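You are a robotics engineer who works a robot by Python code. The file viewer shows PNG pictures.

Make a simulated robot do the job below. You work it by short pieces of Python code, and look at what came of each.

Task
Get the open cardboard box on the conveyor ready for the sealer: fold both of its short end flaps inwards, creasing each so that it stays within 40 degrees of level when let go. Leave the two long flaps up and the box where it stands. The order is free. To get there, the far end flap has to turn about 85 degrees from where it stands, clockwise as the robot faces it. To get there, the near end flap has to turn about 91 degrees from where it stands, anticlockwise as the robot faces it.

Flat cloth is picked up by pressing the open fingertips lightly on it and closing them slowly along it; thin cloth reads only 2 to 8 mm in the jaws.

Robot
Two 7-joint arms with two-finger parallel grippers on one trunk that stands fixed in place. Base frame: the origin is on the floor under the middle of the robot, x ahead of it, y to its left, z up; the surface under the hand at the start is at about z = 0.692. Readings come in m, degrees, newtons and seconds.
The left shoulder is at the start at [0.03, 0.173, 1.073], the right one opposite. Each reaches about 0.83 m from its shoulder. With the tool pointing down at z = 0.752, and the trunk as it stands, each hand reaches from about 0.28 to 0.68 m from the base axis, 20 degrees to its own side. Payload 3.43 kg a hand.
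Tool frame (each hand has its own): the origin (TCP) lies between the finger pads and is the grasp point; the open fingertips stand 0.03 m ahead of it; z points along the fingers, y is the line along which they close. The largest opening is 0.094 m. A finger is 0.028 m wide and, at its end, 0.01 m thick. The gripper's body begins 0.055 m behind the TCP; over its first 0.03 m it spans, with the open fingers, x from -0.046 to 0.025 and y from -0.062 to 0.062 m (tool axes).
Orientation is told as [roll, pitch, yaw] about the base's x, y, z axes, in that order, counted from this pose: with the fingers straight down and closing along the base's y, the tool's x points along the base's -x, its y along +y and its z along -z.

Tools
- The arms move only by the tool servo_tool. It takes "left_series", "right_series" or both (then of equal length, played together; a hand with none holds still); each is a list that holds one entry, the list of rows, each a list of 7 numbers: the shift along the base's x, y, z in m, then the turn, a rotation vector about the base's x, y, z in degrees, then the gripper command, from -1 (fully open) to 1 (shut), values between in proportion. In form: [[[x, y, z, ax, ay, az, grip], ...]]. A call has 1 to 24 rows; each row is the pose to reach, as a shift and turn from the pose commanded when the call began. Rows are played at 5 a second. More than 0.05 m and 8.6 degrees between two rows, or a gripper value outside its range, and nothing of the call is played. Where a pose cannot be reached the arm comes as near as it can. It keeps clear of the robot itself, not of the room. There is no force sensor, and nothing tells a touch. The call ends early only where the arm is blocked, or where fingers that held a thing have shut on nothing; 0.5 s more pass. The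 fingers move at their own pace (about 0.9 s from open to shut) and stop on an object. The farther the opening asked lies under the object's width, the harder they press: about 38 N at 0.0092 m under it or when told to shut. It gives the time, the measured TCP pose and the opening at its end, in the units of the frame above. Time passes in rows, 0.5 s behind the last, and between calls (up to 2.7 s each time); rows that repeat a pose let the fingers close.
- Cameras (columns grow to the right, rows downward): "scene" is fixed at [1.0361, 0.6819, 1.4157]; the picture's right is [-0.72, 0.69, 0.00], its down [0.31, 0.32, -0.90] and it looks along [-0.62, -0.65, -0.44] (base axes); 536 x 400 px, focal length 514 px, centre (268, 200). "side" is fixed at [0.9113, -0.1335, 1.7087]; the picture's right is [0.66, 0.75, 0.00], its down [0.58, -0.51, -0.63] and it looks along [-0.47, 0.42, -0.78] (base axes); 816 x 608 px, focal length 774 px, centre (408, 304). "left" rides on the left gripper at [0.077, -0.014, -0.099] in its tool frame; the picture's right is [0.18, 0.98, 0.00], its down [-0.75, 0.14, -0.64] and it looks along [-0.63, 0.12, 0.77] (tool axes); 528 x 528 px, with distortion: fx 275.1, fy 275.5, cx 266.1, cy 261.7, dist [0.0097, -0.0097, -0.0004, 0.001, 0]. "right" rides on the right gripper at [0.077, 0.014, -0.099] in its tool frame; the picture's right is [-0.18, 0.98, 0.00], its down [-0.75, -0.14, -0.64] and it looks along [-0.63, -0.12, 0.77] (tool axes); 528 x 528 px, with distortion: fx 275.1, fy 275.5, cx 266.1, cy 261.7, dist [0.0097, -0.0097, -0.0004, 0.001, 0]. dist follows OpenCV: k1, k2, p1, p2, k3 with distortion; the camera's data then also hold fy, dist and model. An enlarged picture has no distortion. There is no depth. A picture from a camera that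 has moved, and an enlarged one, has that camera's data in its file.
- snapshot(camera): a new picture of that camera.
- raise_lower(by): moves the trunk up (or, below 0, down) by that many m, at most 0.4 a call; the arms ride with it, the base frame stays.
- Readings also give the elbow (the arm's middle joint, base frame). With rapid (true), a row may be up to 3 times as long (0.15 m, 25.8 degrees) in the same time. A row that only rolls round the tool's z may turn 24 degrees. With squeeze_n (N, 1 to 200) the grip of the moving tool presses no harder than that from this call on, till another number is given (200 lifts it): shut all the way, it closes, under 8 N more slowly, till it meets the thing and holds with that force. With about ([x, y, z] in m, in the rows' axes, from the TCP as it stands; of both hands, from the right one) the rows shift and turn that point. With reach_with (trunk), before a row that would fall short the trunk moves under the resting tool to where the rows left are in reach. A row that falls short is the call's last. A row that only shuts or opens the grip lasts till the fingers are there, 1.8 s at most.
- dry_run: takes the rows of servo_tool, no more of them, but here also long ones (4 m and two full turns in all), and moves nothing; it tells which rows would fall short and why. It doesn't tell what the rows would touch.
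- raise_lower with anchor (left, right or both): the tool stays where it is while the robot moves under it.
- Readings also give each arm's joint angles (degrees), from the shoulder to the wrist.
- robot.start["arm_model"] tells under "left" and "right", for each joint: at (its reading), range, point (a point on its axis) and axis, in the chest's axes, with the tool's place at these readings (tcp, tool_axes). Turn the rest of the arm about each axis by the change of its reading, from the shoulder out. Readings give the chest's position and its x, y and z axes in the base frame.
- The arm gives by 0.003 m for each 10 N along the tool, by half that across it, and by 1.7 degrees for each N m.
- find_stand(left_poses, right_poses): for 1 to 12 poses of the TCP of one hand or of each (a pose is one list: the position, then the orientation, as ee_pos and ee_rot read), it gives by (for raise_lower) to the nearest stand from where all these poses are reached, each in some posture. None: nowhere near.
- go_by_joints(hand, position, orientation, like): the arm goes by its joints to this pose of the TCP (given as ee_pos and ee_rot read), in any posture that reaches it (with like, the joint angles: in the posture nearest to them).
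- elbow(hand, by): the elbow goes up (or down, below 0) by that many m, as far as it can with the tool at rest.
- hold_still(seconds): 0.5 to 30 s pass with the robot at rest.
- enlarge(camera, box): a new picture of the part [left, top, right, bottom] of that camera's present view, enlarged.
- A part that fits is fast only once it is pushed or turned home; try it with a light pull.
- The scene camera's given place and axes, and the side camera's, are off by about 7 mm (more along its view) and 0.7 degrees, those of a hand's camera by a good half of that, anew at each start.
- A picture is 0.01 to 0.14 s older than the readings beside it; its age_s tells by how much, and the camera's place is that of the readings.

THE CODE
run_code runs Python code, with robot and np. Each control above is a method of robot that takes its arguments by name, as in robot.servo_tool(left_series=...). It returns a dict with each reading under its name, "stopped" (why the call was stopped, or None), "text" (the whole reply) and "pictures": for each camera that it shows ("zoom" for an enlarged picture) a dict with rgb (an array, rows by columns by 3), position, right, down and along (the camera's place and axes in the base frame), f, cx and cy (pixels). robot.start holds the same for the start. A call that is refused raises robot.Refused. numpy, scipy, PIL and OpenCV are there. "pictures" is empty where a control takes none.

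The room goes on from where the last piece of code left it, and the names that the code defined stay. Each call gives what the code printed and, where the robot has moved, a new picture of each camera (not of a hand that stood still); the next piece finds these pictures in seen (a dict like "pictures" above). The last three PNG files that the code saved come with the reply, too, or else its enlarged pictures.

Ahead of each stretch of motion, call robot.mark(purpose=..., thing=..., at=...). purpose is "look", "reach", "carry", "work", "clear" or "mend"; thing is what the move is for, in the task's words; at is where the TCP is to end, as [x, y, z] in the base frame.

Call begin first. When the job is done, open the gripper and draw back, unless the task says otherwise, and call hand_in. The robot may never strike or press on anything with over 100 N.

Request:
begin()

```text
The code runs in /workdir/runs/start0.
t: 0.0
left_ee_pos: [0.3976, 0.3197, 1.2593]
left_ee_rot: [0.1, 0.0, 0.0]
left_gripper_width: 0.0939
left_joint angles: [2.6, 9.2, 2.6, 67.2, -21.0, 102.7, -4.8]
left_elbow: [0.1192, 0.28, 1.3652]
right_ee_pos: [0.4282, -0.0365, 1.272]
right_ee_rot: [0.0, 0.0, 0.0]
right_gripper_width: 0.0939
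right_joint angles: [-33.3, 28.9, 0.9, 55.1, -17.7, 106.9, 30.7]
right_elbow: [0.1878, -0.164, 1.3591]
trunk travel left (down, up): [-0.19, 0.22]
chest position: [-0.0004, 0.0006, 1.074]
chest axes: [[1.0, 0.0, 0.0], [0.0, 1.0, 0.0], [0.0, 0.0, 1.0]]
at 0 s; pictures: scene, right, left, side
```

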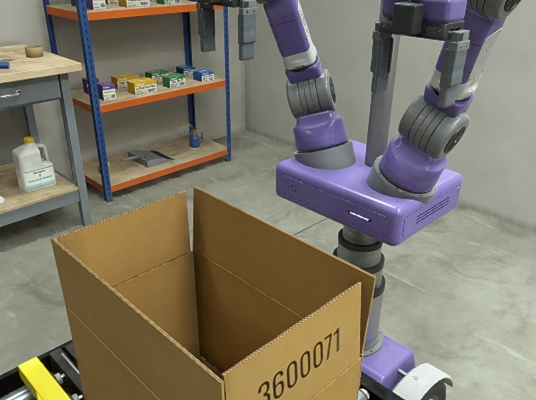

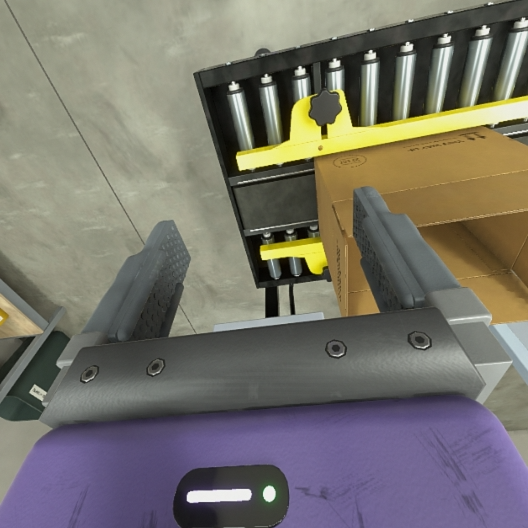

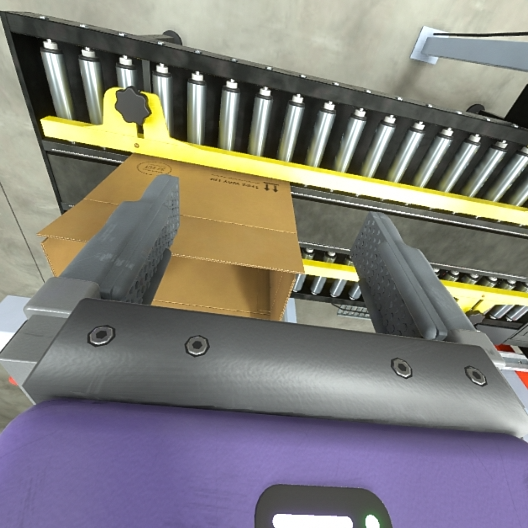

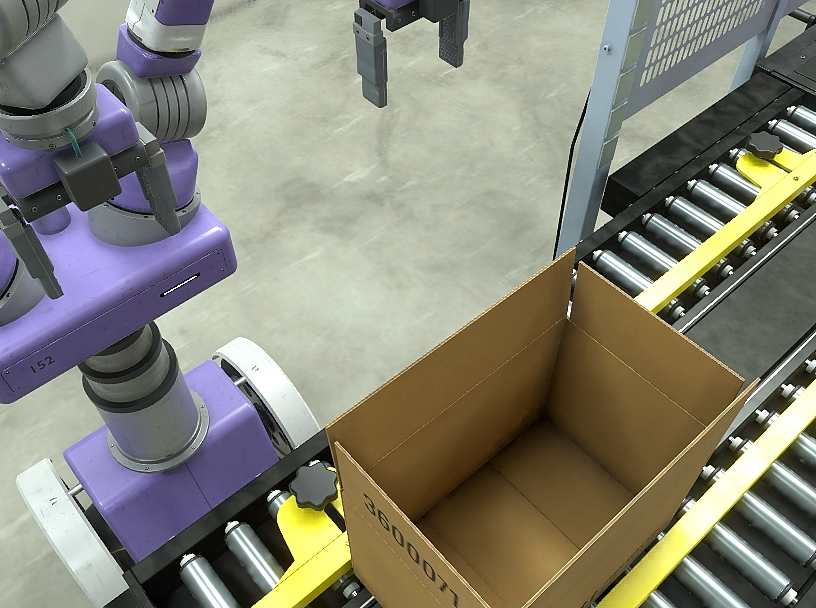

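```python
from PIL import Image
import json
print(robot.start.keys())
for k,v in robot.start['pictures'].items():
    print(k,{a:(b if a!='rgb' else b.shape) for a,b in v.items()})
print(robot.start['arm_model'])
S=robot.start['pictures']
for k in ['scene','side']:
    im=Image.fromarray(S[k]['rgb']); im.resize((im.width*2,im.height*2),Image.LANCZOS).save(k+'2.png')
```

```text
dict_keys(['stopped', 'text', 't', 'left_ee_pos', 'left_ee_rot', 'left_gripper_width', 'left_joint angles', 'left_elbow', 'right_ee_pos', 'right_ee_rot', 'right_gripper_width', 'right_joint angles', 'right_elbow', 'trunk travel left (down, up)', 'chest position', 'chest axes', 'pictures', 'arm_model'])
scene {'position': array([1.0361, 0.6819, 1.4157]), 'right': array([-0.7197,  0.6943,  0.    ]), 'down': array([ 0.3059,  0.3172, -0.8977]), 'along': array([-0.6232, -0.6461, -0.4407]), 'f': 514.4, 'cx': 268.0, 'cy': 200.0, 'age_s': 0.079, 'rgb': (400, 536, 3)}
right {'position': array([ 0.3499, -0.0226,  1.371 ]), 'right': array([0.1835, 0.983 , 0.001 ]), 'down': array([ 0.7534, -0.1413,  0.6422]), 'along': array([ 0.6314, -0.1171, -0.7666]), 'f': 275.1, 'cx': 266.1, 'cy': 261.7, 'fy': 275.5, 'dist': array([ 0.0097, -0.0097, -0.0004,  0.001 ,  0.    ]), 'model': 'radial', 'age_s': 0.043, 'rgb': (528, 528, 3)}
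left {'position': array([0.3206, 0.3045, 1.359 ]), 'right': array([-0.1842,  0.9829,  0.0011]), 'down': array([0.7526, 0.1403, 0.6433]), 'along': array([ 0.6322,  0.1193, -0.7656]), 'f': 275.1, 'cx': 266.1, 'cy': 261.7, 'fy': 275.5, 'dist': array([ 0.0097, -0.0097, -0.0004,  0.001 ,  0.    ]), 'model': 'radial', 'age_s': 0.041, 'rgb': (528, 528, 3)}
side {'position': array([ 0.9113, -0.1335,  1.7087]), 'right': array([0.6608, 0.7506, 0.    ]), 'down': array([ 0.5824, -0.5127, -0.6308]), 'along': array([-0.4734,  0.4168, -0.776 ]), 'f': 773.6, 'cx': 408.0, 'cy': 304.0, 'age_s': 0.068, 'rgb': (608, 816, 3)}
{'left': {'at': [2.55, 9.19, 2.61, 67.19, -21.04, 102.75, -4.82], 'range': [[-129.0, 129.0], [-84.0, 118.0], [-147.0, 147.0], [2.0, 147.0], [-164.0, 164.0], [-115.0, 115.0], [-172.0, 172.0]], 'point': [[0.03, 0.1192, -0.1485], [0.03, 0.1734, 0.0], [0.0454, 0.2068, 0.0895], [0.1165, 0.2827, 0.2929], [0.2007, 0.3026, 0.3462], [0.3974, 0.3192, 0.3909], [0.3974, 0.3192, 0.3209]], 'axis': [[0.0, 0.3429, 0.9394], [-0.0446, 0.9384, -0.3426], [-0.1596, -0.3452, -0.9249], [0.0003, 0.9369, -0.3497], [-0.9719, -0.082, -0.2207], [-0.0842, 0.9964, 0.0004], [-0.0001, -0.0004, 1.0]], 'slides': [False, False, False, False, False, False, False], 'tcp': [0.3974, 0.3193, 0.1859], 'tool_axes': [[-1.0, -0.0002, -0.0001], [-0.0002, 1.0, 0.0004], [0.0001, 0.0004, -1.0]]}, 'right': {'at': [-33.34, 28.9, 0.95, 55.06, -17.71, 106.88, 30.66], 'range': [[-129.0, 129.0], [-84.0, 118.0], [-147.0, 147.0], [2.0, 147.0], [-164.0, 164.0], [-115.0, 115.0], [-172.0, 172.0]], 'point': [[0.03, -0.1192, -0.1485], [0.03, -0.1734, 0.0], [0.069, -0.1783, 0.0884], [0.1858, -0.1674, 0.2844], [0.2613, -0.1352, 0.3444], [0.4279, -0.0365, 0.4032], [0.4278, -0.0365, 0.3332]], 'axis': [[0.0, 0.3429, -0.9394], [-0.5496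, 0.7848, 0.2865], [0.4037, -0.0507, 0.9135], [-0.5617, 0.7744, 0.2912], [0.8232, 0.4879, 0.2903], [-0.5099, 0.8602, 0.0001], [-0.0001, 0.0, -1.0]], 'slides': [False, False, False, False, False, False, False], 'tcp': [0.4278, -0.0365, 0.1982], 'tool_axes': [[-1.0, 0.0, 0.0001], [0.0, 1.0, 0.0], [-0.0001, 0.0, -1.0]]}}
at 0 s; pictures: scene2.png, side2.png
```

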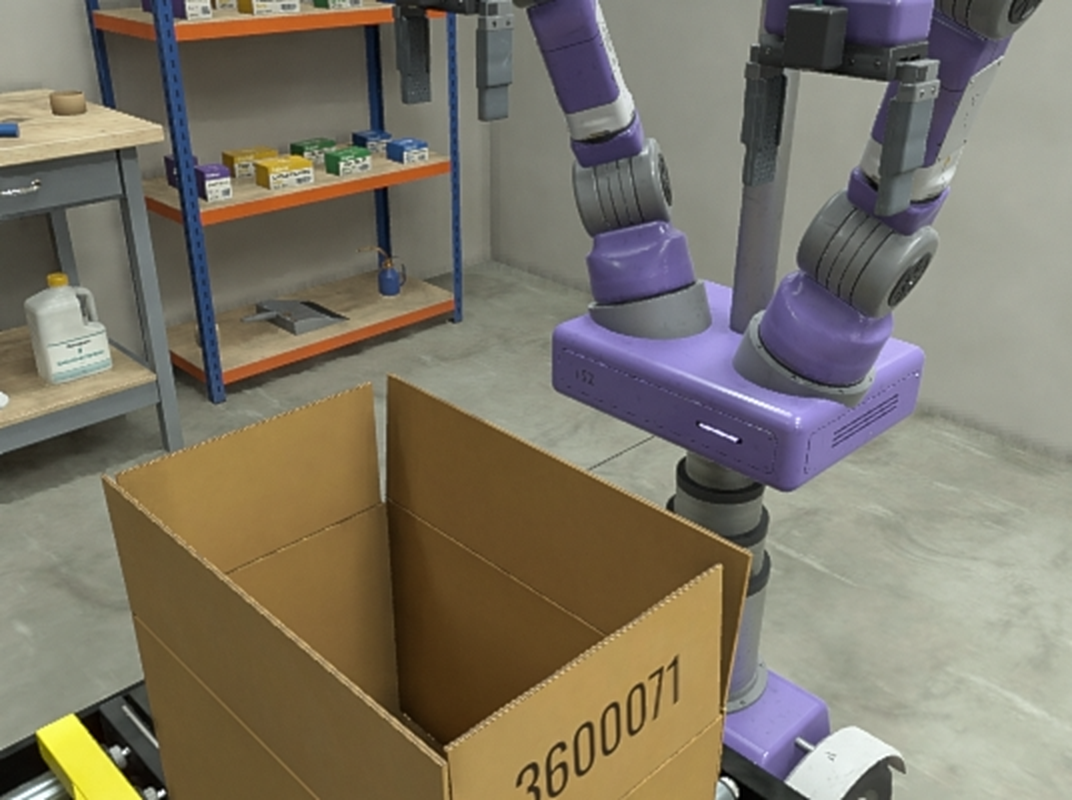

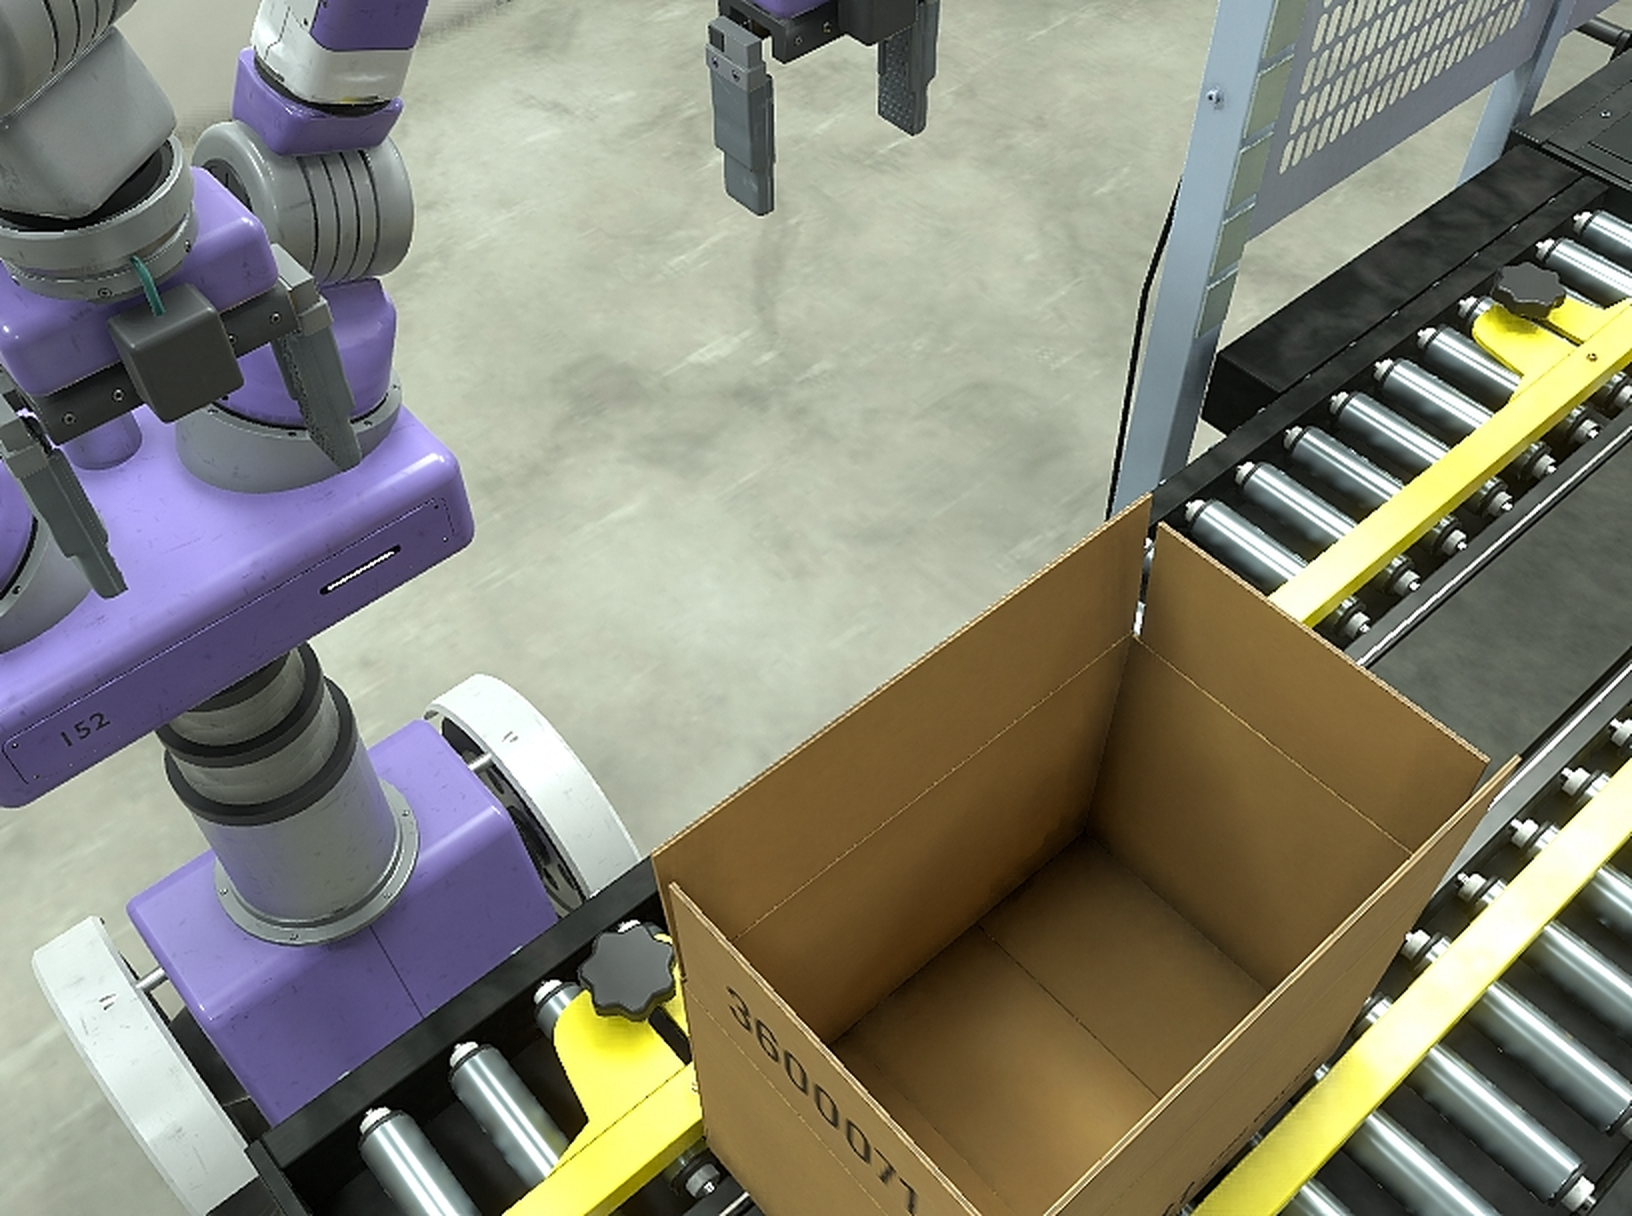

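```python
import cv2
def ray(c,u,v):
    if 'dist' in c:
        K=np.array([[c['f'],0,c['cx']],[0,c['fy'],c['cy']],[0,0,1]])
        x,y=cv2.undistortPoints(np.array([[[u,v]]],float),K,np.array(c['dist']))[0,0]
    else:
        x=(u-c['cx'])/c['f']; y=(v-c['cy'])/c['f']
    d=np.array(c['along'])+x*np.array(c['right'])+y*np.array(c['down'])
    return np.array(c['position']),d/np.linalg.norm(d)
def tri(*obs):
    A=np.zeros((3,3));b=np.zeros(3);R=[ray(*o) for o in obs]
    for p,d in R:
        M=np.eye(3)-np.outer(d,d);A+=M;b+=M@p
    X=np.linalg.solve(A,b)
    return X,[round(float(np.linalg.norm(np.cross(X-p,d))),4) for p,d in R]
def proj(c,X):
    d=np.array(X)-np.array(c['position'])
    z=d@c['along'];x=d@c['right']/z;y=d@c['down']/z
    if 'dist' in c:
        k1,k2,p1,p2,k3=c['dist'];r2=x*x+y*y;f=1+k1*r2+k2*r2*r2
        x,y=x*f+2*p1*x*y+p2*(r2+2*x*x),y*f+p1*(r2+2*y*y)+2*p2*x*y
    return np.array([c['cx']+c['f']*x,c['cy']+c.get('fy',c['f'])*y])
np.set_printoptions(precision=4,suppress=True)
sc,sd=S['scene'],S['side']
pts={'nearlong -y top':((389,376),(654,854)),
'nearlong +y top':((750,554),(1150,494)),
'-y flap near top':((371,383),(672,885)),
'+y flap near top':((721,565),(1159,524)),
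'+y flap far top':((447,747),(1488,762)),
'farlong +y top':((444,762),(1519,757)),
'hinge +y near':((723,712),(1136,636)),
'hinge -y near':((385,502),(686,982)),
}
for k,(a,b) in pts.items():
    print(k,*tri((sc,a[0]/2,a[1]/2),(sd,b[0]/2,b[1]/2)))
for k in ['left','right']:
    im=Image.fromarray(S[k]['rgb']); im.resize((im.width*2,im.height*2),Image.LANCZOS).save(k+'2.png')
```

```text
nearlong -y top [0.5882 0.0519 1.0665] [0.0062, 0.0062]
nearlong +y top [0.5873 0.4052 1.0665] [0.0048, 0.0048]
-y flap near top [0.605  0.0491 1.0642] [0.0056, 0.0056]
+y flap near top [0.603  0.396  1.0613] [0.0046, 0.0046]
+y flap far top [0.8154 0.3975 1.0629] [0.0031, 0.0031]
farlong +y top [0.8248 0.4074 1.0677] [0.0034, 0.0034]
hinge +y near [0.6008 0.4057 0.951 ] [0.0034, 0.0034]
hinge -y near [0.6011 0.0517 0.9512] [0.0062, 0.0062]
at 0 s; pictures: left2.png, right2.png
```

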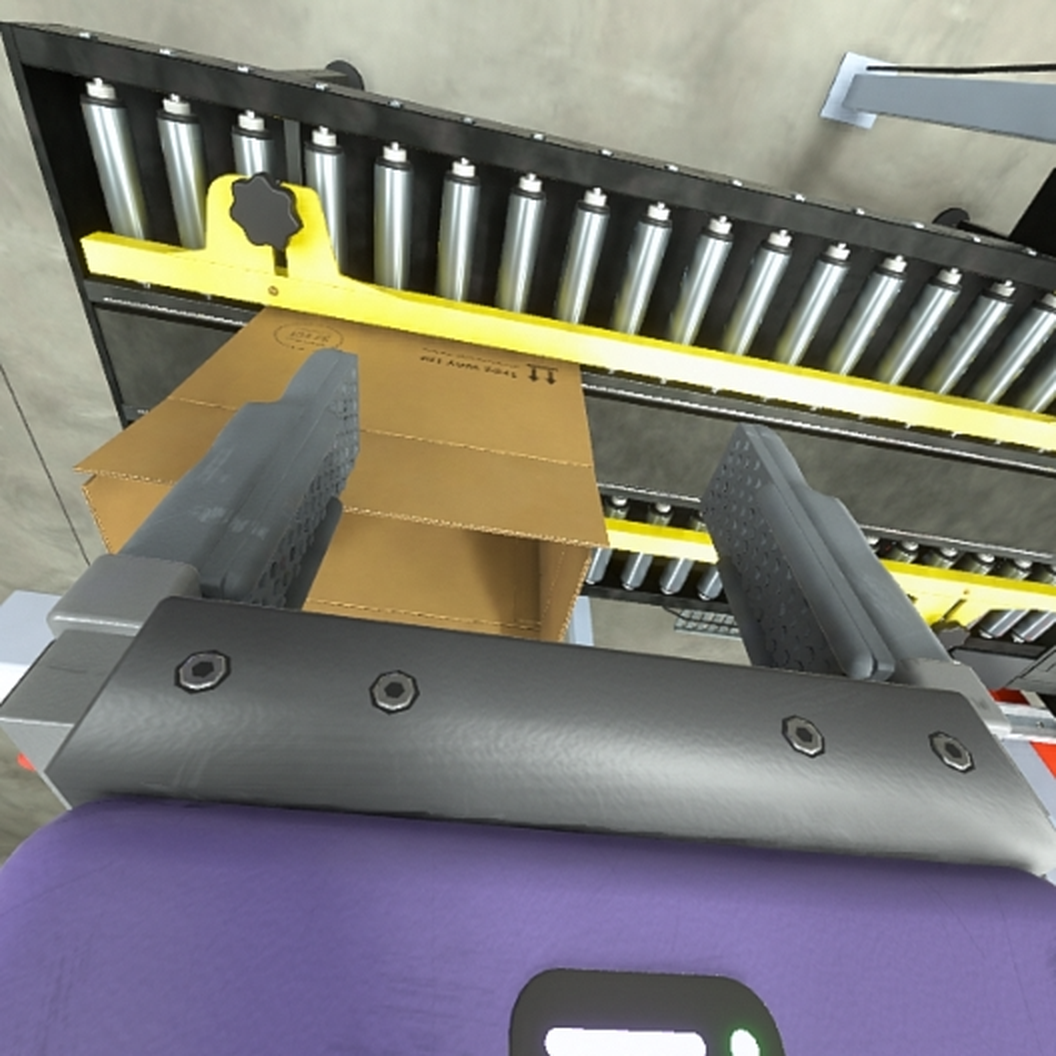

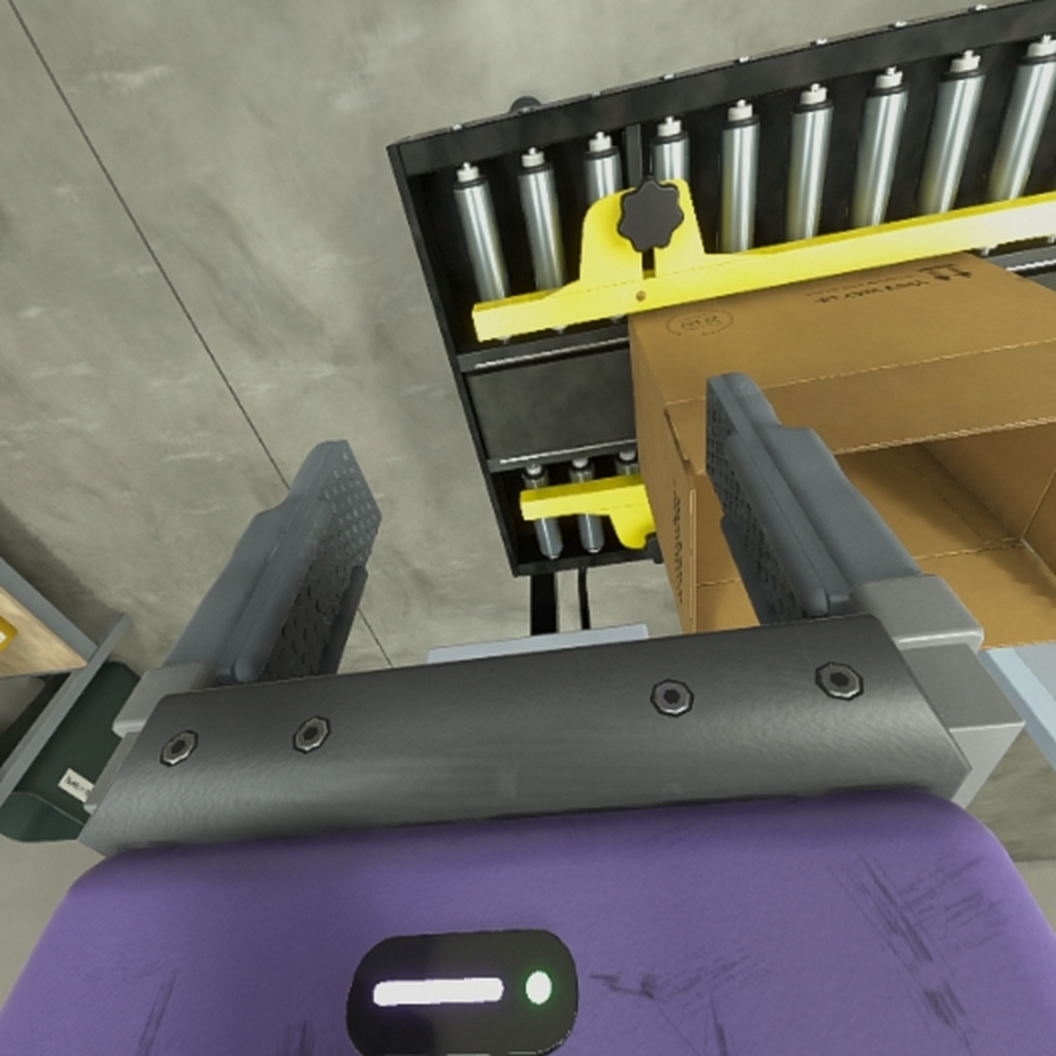

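```python
Z={}
Z['sc_hand']=robot.enlarge(camera='scene',box=[350,0,510,120])['pictures']['zoom']
Z['sd_rh']=robot.enlarge(camera='side',box=[0,0,300,310])['pictures']['zoom']
Z['sd_lh']=robot.enlarge(camera='side',box=[330,0,490,120])['pictures']['zoom']
for k,v in Z.items(): print(k,{a:(b if a!='rgb' else b.shape) for a,b in v.items()})
```

```text
sc_hand {'position': array([1.0361, 0.6819, 1.4157]), 'right': array([-0.7197,  0.6943,  0.    ]), 'down': array([ 0.3059,  0.3172, -0.8977]), 'along': array([-0.6232, -0.6461, -0.4407]), 'f': 1714.5, 'cx': -272.0, 'cy': 666.7, 'age_s': 0.079, 'rgb': (400, 536, 3)}
sd_rh {'position': array([ 0.9113, -0.1335,  1.7087]), 'right': array([0.6608, 0.7506, 0.    ]), 'down': array([ 0.5824, -0.5127, -0.6308]), 'along': array([-0.4734,  0.4168, -0.776 ]), 'f': 1517.2, 'cx': 800.2, 'cy': 596.2, 'age_s': 0.068, 'rgb': (608, 816, 3)}
sd_lh {'position': array([ 0.9113, -0.1335,  1.7087]), 'right': array([0.6608, 0.7506, 0.    ]), 'down': array([ 0.5824, -0.5127, -0.6308]), 'along': array([-0.4734,  0.4168, -0.776 ]), 'f': 3919.5, 'cx': 397.9, 'cy': 1540.3, 'age_s': 0.068, 'rgb': (608, 816, 3)}
at 0 s; pictures: 002_zoom.png, 003_zoom.png, 004_zoom.png
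```

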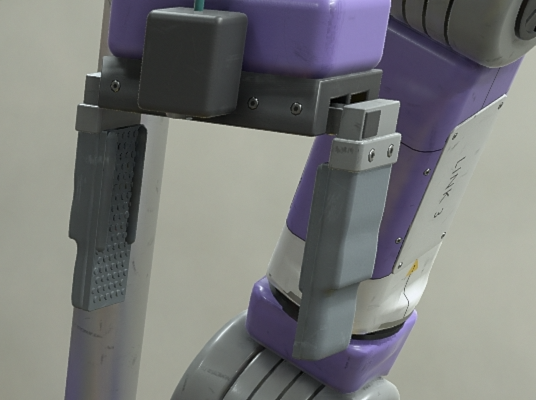

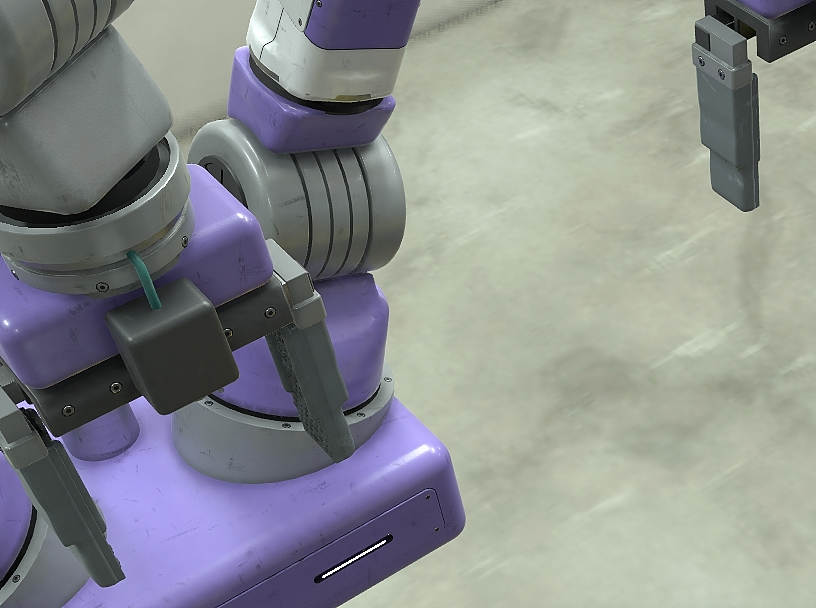

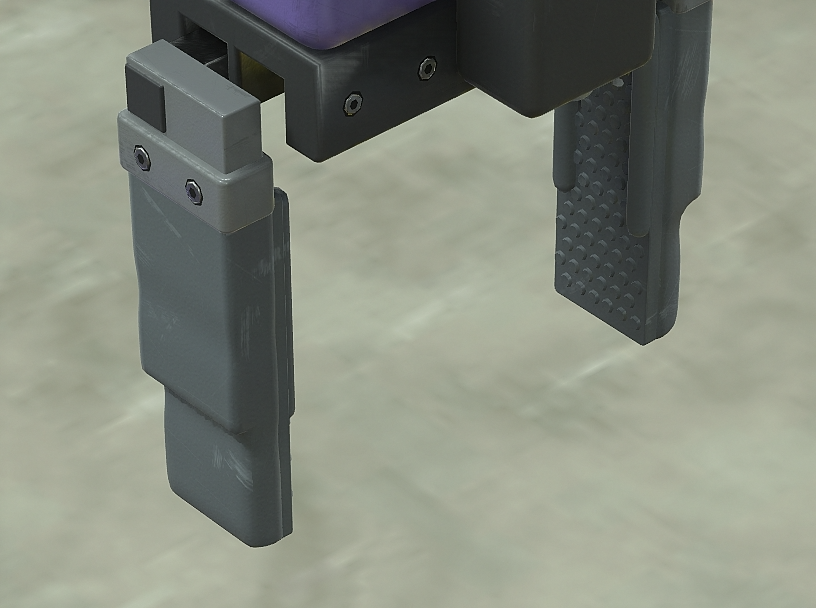

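```python
from PIL import ImageDraw
print(proj(sc,S['left']['position']),proj(sd,S['left']['position']),proj(sd,S['right']['position']),proj(sc,S['right']['position']))
def tiles(cam,cs,half,name,T=400):
    ims=[];out=[]
    for (u,v) in cs:
        H,W=S[cam]['rgb'].shape[:2]
        l=int(np.clip(u-half,0,W-2*half));t=int(np.clip(v-half,0,H-2*half))
        z=robot.enlarge(camera=cam,box=[l,t,l+2*half,t+2*half])['pictures']['zoom']
        h,w=z['rgb'].shape[:2];m=min(h,w);x0=(w-m)//2;y0=(h-m)//2
        im=Image.fromarray(z['rgb'][y0:y0+m,x0:x0+m]).resize((T,T),Image.LANCZOS);s=T/m
        c={k:z[k] for k in ['position','right','down','along']};c.update(f=z['f']*s,cx=(z['cx']-x0)*s,cy=(z['cy']-y0)*s)
        ims.append(im);out.append(c)
    n=len(ims);nc=min(n,3);nr=(n+nc-1)//nc
    M=Image.new('RGB',(nc*T,nr*T))
    for i,im in enumerate(ims):
        M.paste(im,((i%nc)*T,(i//nc)*T));out[i]['cx']+=(i%nc)*T;out[i]['cy']+=(i//nc)*T
    M.save(name);return out
Tsc=tiles('scene',[(190,190),(367,280),(223,376),(55,240),(192,251),(361,356)],33,'t_sc.png')
Tsd=tiles('side',[(331,435),(577,255),(752,380),(568,318),(343,491),(543,416)],50,'t_sd.png')
Tl=tiles('left',[(44,237),(302,272),(86,198),(296,232),(133,153),(290,182)],44,'t_l.png')
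```

```text
[450.0283  -7.0504] [343.0677 -62.9887] [20.2445 73.8294] [270.6924 -24.1368]
at 0 s; pictures: t_sc.png, t_sd.png, t_l.png
```

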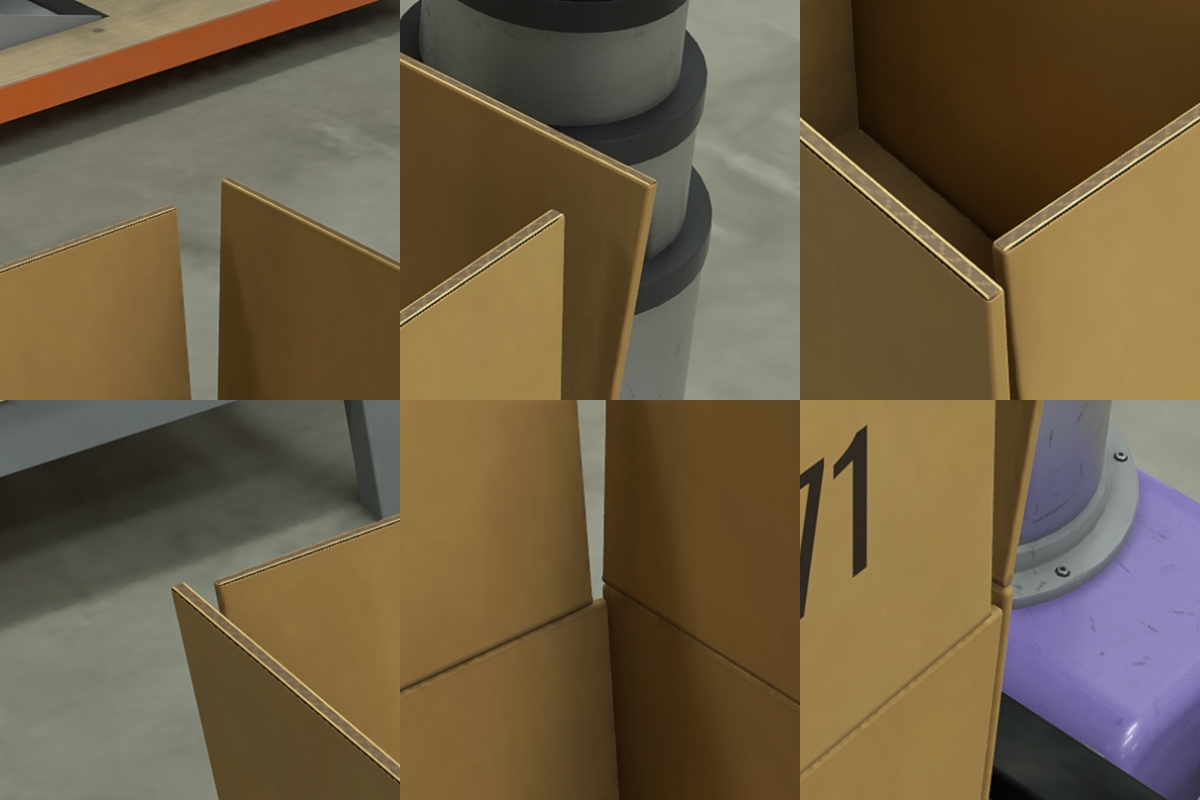

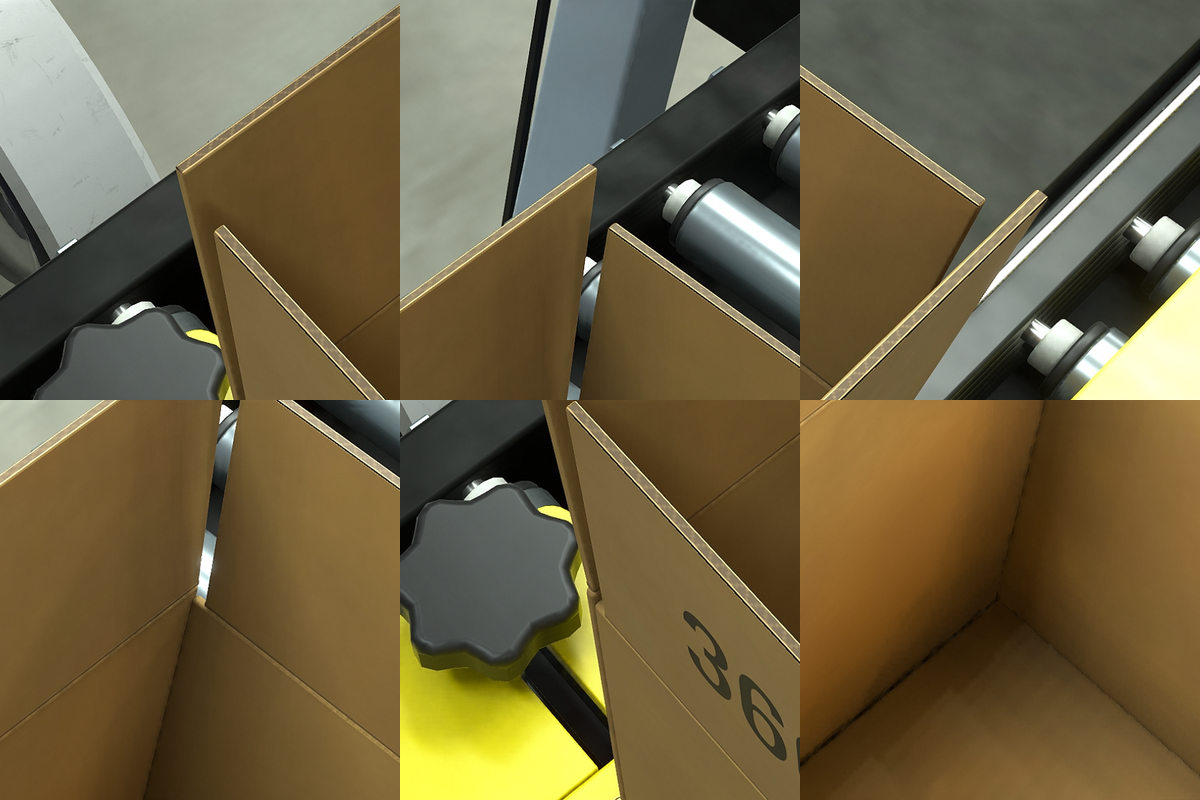

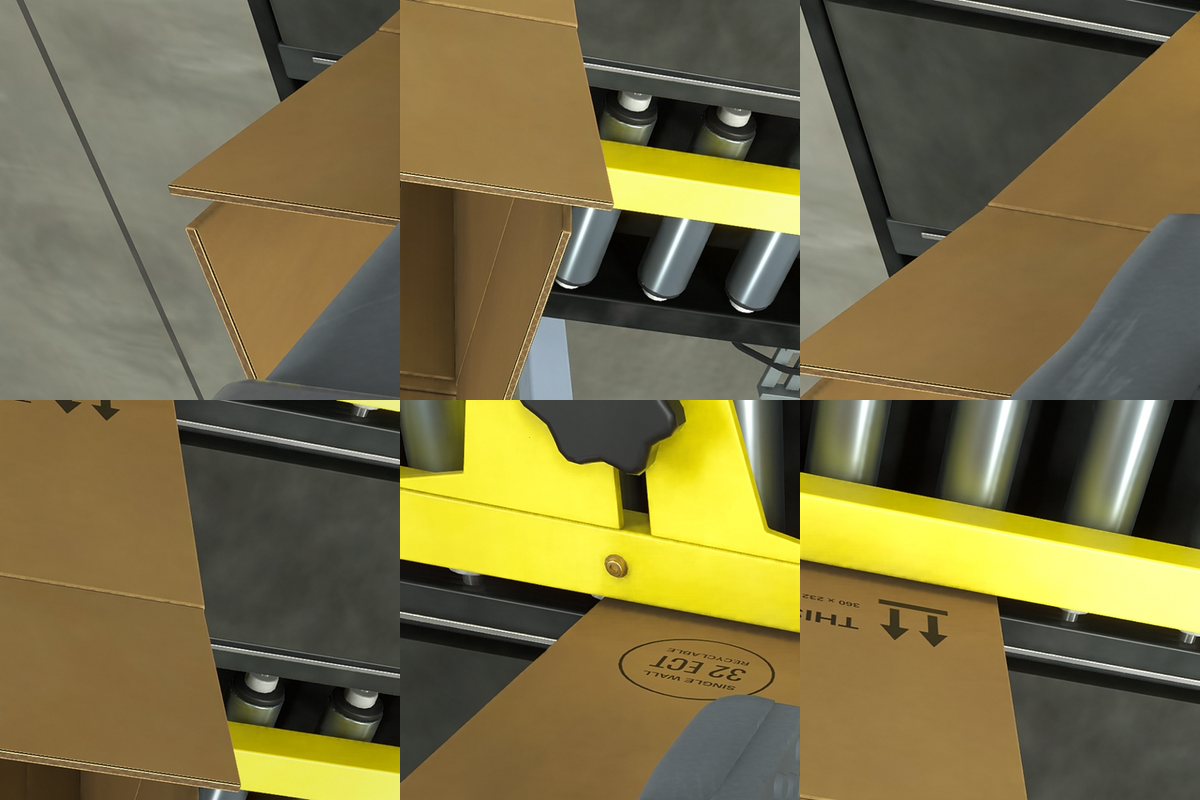

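```python
Tr=tiles('right',[(345,228),(430,145),(483,270)],44,'t_r.png')
```

```text
at 0 s; pictures: t_r.png
```

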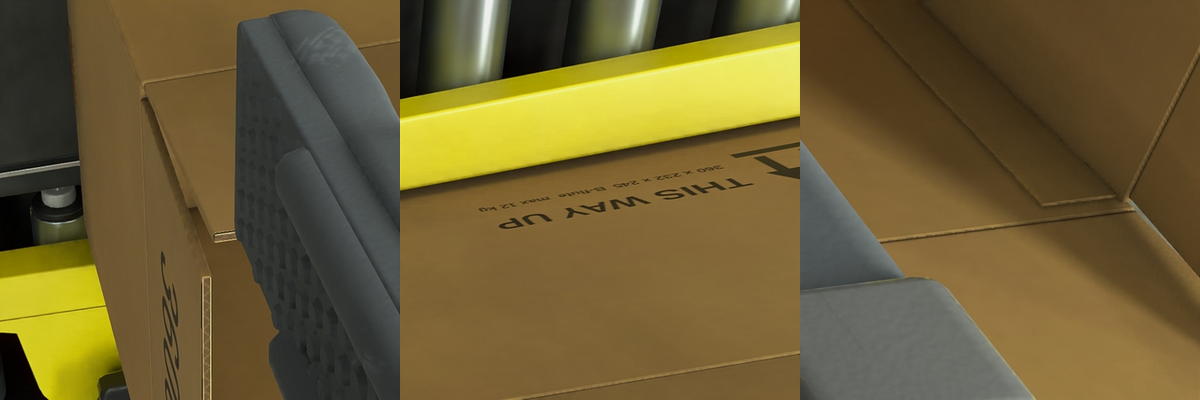

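```python
from scipy.optimize import least_squares
from scipy.spatial.transform import Rotation as Rot
obs={
'NLm':[('scene',Tsc[0],225,180),('side',Tsd[0],180,169),('left',Tl[0],170,189),('right',Tr[0],214,238)],
'NLp':[('scene',Tsc[1],653,183),('side',Tsd[1],593,167),('left',Tl[1],612,206)],
'Rn':[('scene',Tsc[0],174,208),('side',Tsd[0],220,229),('left',Tl[0],191,229),('right',Tr[0],206,277)],
'Ln':[('scene',Tsc[1],558,213),('side',Tsd[1],613,227),('left',Tl[1],567,232)],
'Lf':[('scene',Tsc[2],999,247),('side',Tsd[2],981,202)],
'FLp':[('scene',Tsc[2],996,295),('side',Tsd[2],1042,193)],
'hNm':[('scene',Tsc[4],604,584),('side',Tsd[4],593,591),('left',Tl[2],989,206),('right',Tr[0],143,84)],
'hNp':[('scene',Tsc[5],1008,587),('side',Tsd[3],197,587),('left',Tl[3],204,608)],
}
cams=['scene','side','left','right'];names=list(obs)
def corr(c,p):
    R=Rot.from_rotvec(p[3:]).as_matrix();d=dict(c);d['position']=np.array(c['position'])+p[:3]
    for k in ['right','down','along']: d[k]=R@np.array(c[k])
    return d
# fingertip ends (inner pad face corners)
Lp=np.array(robot.start['left_ee_pos']);Rp=np.array(robot.start['right_ee_pos'])
known=[('side',Z['sd_lh'],643,345,Lp+[0.014,0.047,-0.03]),('side',Z['sd_lh'],555,291,Lp+[-0.014,0.047,-0.03]),('side',Z['sd_lh'],292,533,Lp+[0.014,-0.047,-0.03]),
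('scene',Z['sc_hand'],87,311,Lp+[0.014,-0.047,-0.03]),('scene',Z['sc_hand'],123,301,Lp+[-0.014,-0.047,-0.03]),('scene',Z['sc_hand'],293,356,Lp+[0.014,0.047,-0.03]),
('side',Z['sd_rh'],125,578,Rp+[0.014,-0.047,-0.03]),('side',Z['sd_rh'],336,463,Rp+[0.014,0.047,-0.03])]
for cam,c,u,v,X in known: print(cam,proj(c,X),(u,v))
X0=np.array([tri(*[(c,u,v) for _,c,u,v in obs[n]])[0] for n in names])
def res(x):
    P=x[:24].reshape(4,6);X=x[24:].reshape(-1,3);r=[]
    for i,n in enumerate(names):
        for cam,c,u,v in obs[n]:
            r+=list((proj(corr(c,P[cams.index(cam)]),X[i])-[u,v])/c['f']/(0.002 if n[0]=='h' else 0.001))
    for cam,c,u,v,Xk in known:
        r+=list((proj(corr(c,P[cams.index(cam)]),Xk)-[u,v])/c['f']/0.003)
    for i in range(4):
        s=1 if i<2 else .55
        r+=list(P[i,:3]/(0.006*s))+list(P[i,3:]/(np.radians(0.5)*s))
    return np.array(r)
sol=least_squares(res,np.r_[np.zeros(24),X0.ravel()])
CP=dict(zip(cams,sol.x[:24].reshape(4,6)));print(CP,sol.cost)
PT=dict(zip(names,sol.x[24:].reshape(-1,3)))
for n in names: print(n,PT[n])
def onplane(c,cam,u,v,ax,val):
    p,d=ray(corr(c,CP[cam]),u,v);return p+d*(val-p[ax])/d[ax]
print('FLm',onplane(Tsc[3],'scene',178,586,2,PT['FLp'][2]),'Rf',onplane(Tsc[3],'scene',218,582,2,PT['Rn'][2]))
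print('hinge R',onplane(Tsd[4],'side',605,612,0,PT['Rn'][0]),onplane(Tsc[4],'scene',592,603,0,PT['Rn'][0]))
print('hinge L',onplane(Tsd[3],'side',206,607,0,PT['Ln'][0]),onplane(Tsc[5],'scene',992,610,0,PT['Ln'][0]))
print('floor',onplane(Tsd[5],'side',998,598,0,PT['hNp'][0]))
```

```text
side [614.961  364.6631] (643, 345)
side [524.1549 306.4527] (555, 291)
side [270.3799 548.2849] (292, 533)
scene [113.3158 308.9842] (87, 311)
scene [150.2615 297.7741] (123, 301)
scene [313.7601 352.5341] (293, 356)
side [117.0356 585.0556] (125, 578)
side [324.7406 472.2376] (336, 463)
{'scene': array([-0.0033,  0.0006,  0.0007,  0.005 ,  0.004 , -0.0088]), 'side': array([-0.0003, -0.0032, -0.0018, -0.0011,  0.0004,  0.0027]), 'left': array([ 0.0035, -0.0013, -0.0038, -0.0027, -0.0017,  0.003 ]), 'right': array([-0.0017,  0.0016, -0.0008,  0.0002,  0.0011,  0.0011])} 6.328198035229934
NLm [0.5784 0.0497 1.0614]
NLp [0.5786 0.4079 1.061 ]
Rn [0.5955 0.0481 1.058 ]
Ln [0.5959 0.3979 1.0572]
Lf [0.8096 0.3981 1.0574]
FLp [0.8187 0.4085 1.0616]
hNm [0.5885 0.0493 0.9466]
hNp [0.5886 0.4084 0.9463]
FLm [0.8186 0.049  1.0616] Rf [0.8092 0.0472 1.058 ]
hinge R [0.5955 0.0489 0.9455] [0.5955 0.0508 0.9441]
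hinge L [0.5959 0.4068 0.9426] [0.5959 0.409  0.9459]
floor [0.5886 0.4139 0.6944]
at 0 s; pictures: none, as the robot has not moved
```

```python
print('post base',onplane(S['left'],'left',425,45,2,0.0))
AM=robot.start['arm_model'];CH=np.array(robot.start['chest position'])
def fk(h,q,dz=0):
    m=AM[h];R=np.eye(3);t=np.zeros(3);P=[]
    for i in range(7):
        a=np.array(m['axis'][i]);a=a/np.linalg.norm(a);p=np.array(m['point'][i])
        P.append(R@p+t)
        Ri=Rot.from_rotvec(a*np.radians(q[i]-m['at'][i])).as_matrix()
        t=R@(p-Ri@p)+t;R=R@Ri
    o=CH+[0,0,dz]
    return R@np.array(m['tcp'])+t+o,R@np.array(m['tool_axes']).T,np.array(P)+o
for e in [2,10,20,30,40,50]:
    q=list(AM['right']['at']);q[3]=e;P=fk('right',q)[2];print(e,np.linalg.norm(P[5]-P[1]))
R0=np.diag([-1.,1,-1])
def boxpts(x0,x1,y0,y1,z0,z1,n=5):
    g=np.array(np.meshgrid(np.linspace(x0,x1,n),np.linspace(y0,y1,n),np.linspace(z0,z1,n))).reshape(3,-1).T
    k=(np.isclose(g[:,0],x0)|np.isclose(g[:,0],x1)|np.isclose(g[:,1],y0)|np.isclose(g[:,1],y1)|np.isclose(g[:,2],z0)|np.isclose(g[:,2],z1))
    return g[k]
def cyl(r,z0,z1): return np.array([[r*np.cos(a),r*np.sin(a),z] for z in np.linspace(z0,z1,8) for a in np.linspace(0,2*np.pi,16,endpoint=False)])
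TIP=boxpts(-.014,.014,-.01,.01,0.005,0.03,2);FING=boxpts(-.015,.015,-.016,.016,-.055,0.005,4)
def body(h):
    s=-1 if h=='left' else 1
    return np.vstack([boxpts(-.025,.025,-.053,.053,-.075,-.055,7),boxpts(-.046,-.02,-.018,.018,-.1,-.055,3),boxpts(-.033,.033,-.055,.055,-.12,-.075,7),cyl(.045,-.24,-.12),boxpts(.03,.1,s*.014-.025,s*.014+.025,-.13,-.08,5)])
BODY={h:body(h) for h in AM}
def dbox(P,lo,hi):
    d=np.maximum(np.array(lo)-P,P-np.array(hi));return np.linalg.norm(np.maximum(d,0),axis=1)+np.minimum(d.max(1),0)
HZ=0.943;HY={'left':0.407,'right':0.050};SG={'left':-1,'right':1}
def clear(h,p,R,phi=None):
    P=BODY[h]@R.T+p;F=np.vstack([P,FING@R.T+p,TIP@R.T+p])
    c={'near':dbox(F,[0.40,0.049,0.69],[0.588,0.409,1.062]).min(),'far':dbox(F,[0.816,0.049,0.69],[0.95,0.409,1.062]).min(),
       'wall':dbox(F,[0.587,HY[h]-.003,0.69],[0.819,HY[h]+.003,HZ+.002]).min()}
    if phi is not None:
        f=np.radians(phi);u=np.array([0,SG[h]*np.sin(f),np.cos(f)]);n=np.array([0,-SG[h]*np.cos(f),np.sin(f)])
        Q=P-[0,HY[h],HZ];Q=np.c_[Q[:,0],Q@u,Q@n]
        c['flap']=dbox(Q,[0.595,0,-.04],[0.81,.116,.002]).min()
    return c
def contact(h,R,x,r,phi,gap=0):
    f=np.radians(phi);u=np.array([0,SG[h]*np.sin(f),np.cos(f)]);n=np.array([0,-SG[h]*np.cos(f),np.sin(f)])
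    T=TIP[TIP[:,2]>0.02]@R.T;c=T.mean(0)
    off=-((T-c)@n).min()
    return np.array([x,HY[h],HZ])+u*r+n*(off+0.0015+gap)-c
from scipy.optimize import differential_evolution
SH={'left':np.array([0.03,0.174,1.074]),'right':np.array([0.03,-0.173,1.074])}
def mkR(a): return Rot.from_euler('xyz',a,degrees=True).as_matrix()@R0
for h in ['left','right']:
  for reach in [0.60,0.61]:
    def cost(v):
        R=mkR(v[:3]);p=contact(h,R,v[3],0.06,128);w=p-R[:,2]*0.205
        c=clear(h,p,R,128);d=np.linalg.norm((w-SH[h])[:2])
        return -min(min(c.values()),0.03)+5*max(0,d-reach)+1e-5*np.linalg.norm(v[:3])
    r=differential_evolution(cost,[(-50,50),(-60,10),(-100,100),(0.62,0.79)],seed=1,maxiter=60,popsize=15,tol=1e-4,polish=False)
    R=mkR(r.x[:3]);p=contact(h,R,r.x[3],0.06,128)
    print(h,reach,r.x,p,R[:,2],{k:round(v,3) for k,v in clear(h,p,R,128).items()},p-R[:,2]*.205)
```

```text
post base [0.2562 0.9121 0.    ]
2 0.6211842094972462
10 0.6238752042876847
20 0.622971222347507
30 0.6173334676318596
40 0.6070050529247517
50 0.5920649814972673
left 0.6 [-20.7632 -20.0811  81.8283   0.7117] [0.6998 0.3456 0.9402] [ 0.3965  0.2674 -0.8782] {'near': np.float64(0.01), 'far': np.float64(0.087), 'wall': np.float64(0.035), 'flap': np.float64(0.051)} [0.6185 0.2908 1.1202]
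left 0.61 [-20.4967 -25.9481  82.5984   0.7265] [0.7145 0.3436 0.938 ] [ 0.4     0.3613 -0.8423] {'near': np.float64(0.018), 'far': np.float64(0.072), 'wall': np.float64(0.034), 'flap': np.float64(0.055)} [0.6325 0.2696 1.1107]
right 0.6 [-19.1306 -41.4711  73.5909   0.7234] [0.7087 0.0919 0.9399] [ 0.4911  0.5076 -0.7079] {'near': np.float64(0.013), 'far': np.float64(0.081), 'wall': np.float64(0.013), 'flap': np.float64(0.014)} [ 0.608  -0.0122  1.085 ]
right 0.61 [-17.6993 -37.9125  72.0168   0.7259] [0.7118 0.0931 0.941 ] [ 0.4699  0.4629 -0.7516] {'near': np.float64(0.014), 'far': np.float64(0.078), 'wall': np.float64(0.014), 'flap': np.float64(0.019)} [ 0.6155 -0.0018  1.0951]
at 0 s; pictures: none, as the robot has not moved
```

```python
def mkR2(ty,tx,roll):
    z=np.array([np.tan(np.radians(tx)),np.tan(np.radians(ty)),-1.]);z/=np.linalg.norm(z)
    a=np.cross([0,0,-1.],z);s=np.linalg.norm(a)
    A=Rot.from_rotvec(a/s*np.arcsin(s)).as_matrix() if s>1e-9 else np.eye(3)
    return A@Rot.from_euler('z',roll,degrees=True).as_matrix()@R0
for h,fl in [('left','left'),('left','right'),('right','right')]:
  for roll in [0,45,90,135,180,-135,-90,-45]:
    reach=0.612
    B0=BODY[fl];BODY[fl]=body(h)
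    def cost(v):
        R=mkR2(v[0],v[1],roll);p=contact(fl,R,v[2],0.06,128);w=p-R[:,2]*0.205
        c=clear(fl,p,R,128);d=np.linalg.norm((w-SH[h])[:2])
        return -min(min(c.values()),0.04)+5*max(0,d-reach)+1e-5*np.linalg.norm(v[:2])
    r=differential_evolution(cost,[(-50,50),(-10,60),(0.62,0.79)],seed=1,maxiter=40,popsize=10,tol=1e-3,polish=False)
    R=mkR2(r.x[0],r.x[1],roll);p=contact(fl,R,r.x[2],0.06,128)
    print(h,fl,roll,r.x,{k:round(float(v),3) for k,v in clear(fl,p,R,128).items()},p-R[:,2]*.205)
    BODY[fl]=B0
```

```text
left left 0 [24.2364 39.0654  0.7735] {'near': 0.009, 'far': 0.03, 'wall': 0.041, 'flap': 0.039} [0.6337 0.2747 1.0879]
left left 45 [28.2752 29.998   0.7431] {'near': 0.016, 'far': 0.058, 'wall': 0.034, 'flap': 0.053} [0.6365 0.2555 1.0969]
left left 90 [23.2623 26.5102  0.7324] {'near': 0.02, 'far': 0.069, 'wall': 0.036, 'flap': 0.055} [0.6345 0.2696 1.1097]
left left 135 [24.3625 25.7625  0.7297] {'near': 0.02, 'far': 0.037, 'wall': 0.034, 'flap': 0.06} [0.6351 0.2657 1.1087]
left left 180 [19.3568 21.275   0.7136] {'near': 0.02, 'far': 0.046, 'wall': 0.04, 'flap': 0.058} [0.6326 0.281  1.1214]
left left -135 [24.5196 25.2096  0.7276] {'near': 0.019, 'far': 0.065, 'wall': 0.033, 'flap': 0.056} [0.6351 0.2658 1.108 ]
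left left -90 [23.2623 26.5102  0.7324] {'near': 0.02, 'far': 0.069, 'wall': 0.036, 'flap': 0.055} [0.6345 0.2696 1.1097]
left left -45 [22.052  39.8415  0.776 ] {'near': 0.009, 'far': 0.026, 'wall': 0.027, 'flap': 0.025} [0.6323 0.2827 1.0876]
left right 0 [-11.9617  38.5867   0.7859] {'near': 0.019, 'far': 0.019, 'wall': 0.027, 'flap': 0.019} [0.6413 0.144  1.098 ]
left right 45 [-8.5774 33.5058  0.7694] {'near': 0.026, 'far': 0.032, 'wall': 0.026, 'flap': 0.026} [0.6407 0.1337 1.1095]
left right 90 [-6.7404 23.3732  0.7331] {'near': 0.031, 'far': 0.067, 'wall': 0.038, 'flap': 0.047} [0.6404 0.1301 1.1301]
left right 135 [-5.7736 24.1842  0.7359] {'near': 0.03, 'far': 0.036, 'wall': 0.031, 'flap': 0.041} [0.64   0.1249 1.1272]
left right 180 [-7.0303 23.0659  0.7319] {'near': 0.031, 'far': 0.034, 'wall': 0.038, 'flap': 0.045} [0.6405 0.1307 1.1297]
left right -135 [-6.5973 24.1655  0.736 ] {'near': 0.03, 'far': 0.052, 'wall': 0.032, 'flap': 0.047} [0.6403 0.129  1.1283]
left right -90 [-6.7404 23.3732  0.7331] {'near': 0.031, 'far': 0.067, 'wall': 0.038, 'flap': 0.047} [0.6404 0.1301 1.1301]
left right -45 [-14.0436  36.2693   0.7778] {'near': 0.02, 'far': 0.025, 'wall': 0.033, 'flap': 0.034} [0.6415 0.1491 1.0986]
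right right 0 [49.9997 -0.0169  0.6323] {'near': 0.004, 'far': 0.138, 'wall': 0.003, 'flap': 0.026} [ 0.6324 -0.0757  1.0662]
right right 45 [35.849  30.0931  0.7215] {'near': 0.012, 'far': 0.079, 'wall': 0.012, 'flap': 0.015} [ 0.6216 -0.0162  1.0927]
right right 90 [28.7216 27.1918  0.7122] {'near': 0.009, 'far': 0.088, 'wall': 0.009, 'flap': 0.01} [0.6157 0.0046 1.1071]
right right 135 [30.9509 22.5453  0.6977] {'near': 0.014, 'far': 0.095, 'wall': 0.014, 'flap': 0.014} [ 0.6189 -0.0064  1.1089]
right right 180 [30.5742 23.361   0.7007] {'near': 0.015, 'far': 0.061, 'wall': 0.015, 'flap': 0.016} [ 0.6188 -0.0063  1.1065]
right right -135 [38.7593 25.4324  0.7066] {'near': 0.01, 'far': 0.061, 'wall': 0.01, 'flap': 0.011} [ 0.6249 -0.0294  1.0923]
right right -90 [28.7216 27.1918  0.7122] {'near': 0.009, 'far': 0.088, 'wall': 0.009, 'flap': 0.01} [0.6157 0.0046 1.1071]
right right -45 [30.6385 39.5772  0.7505] {'near': -0.002, 'far': 0.052, 'wall': -0.002, 'flap': -0.002} [0.6143 0.0092 1.083 ]
at 0 s; pictures: none, as the robot has not moved
```

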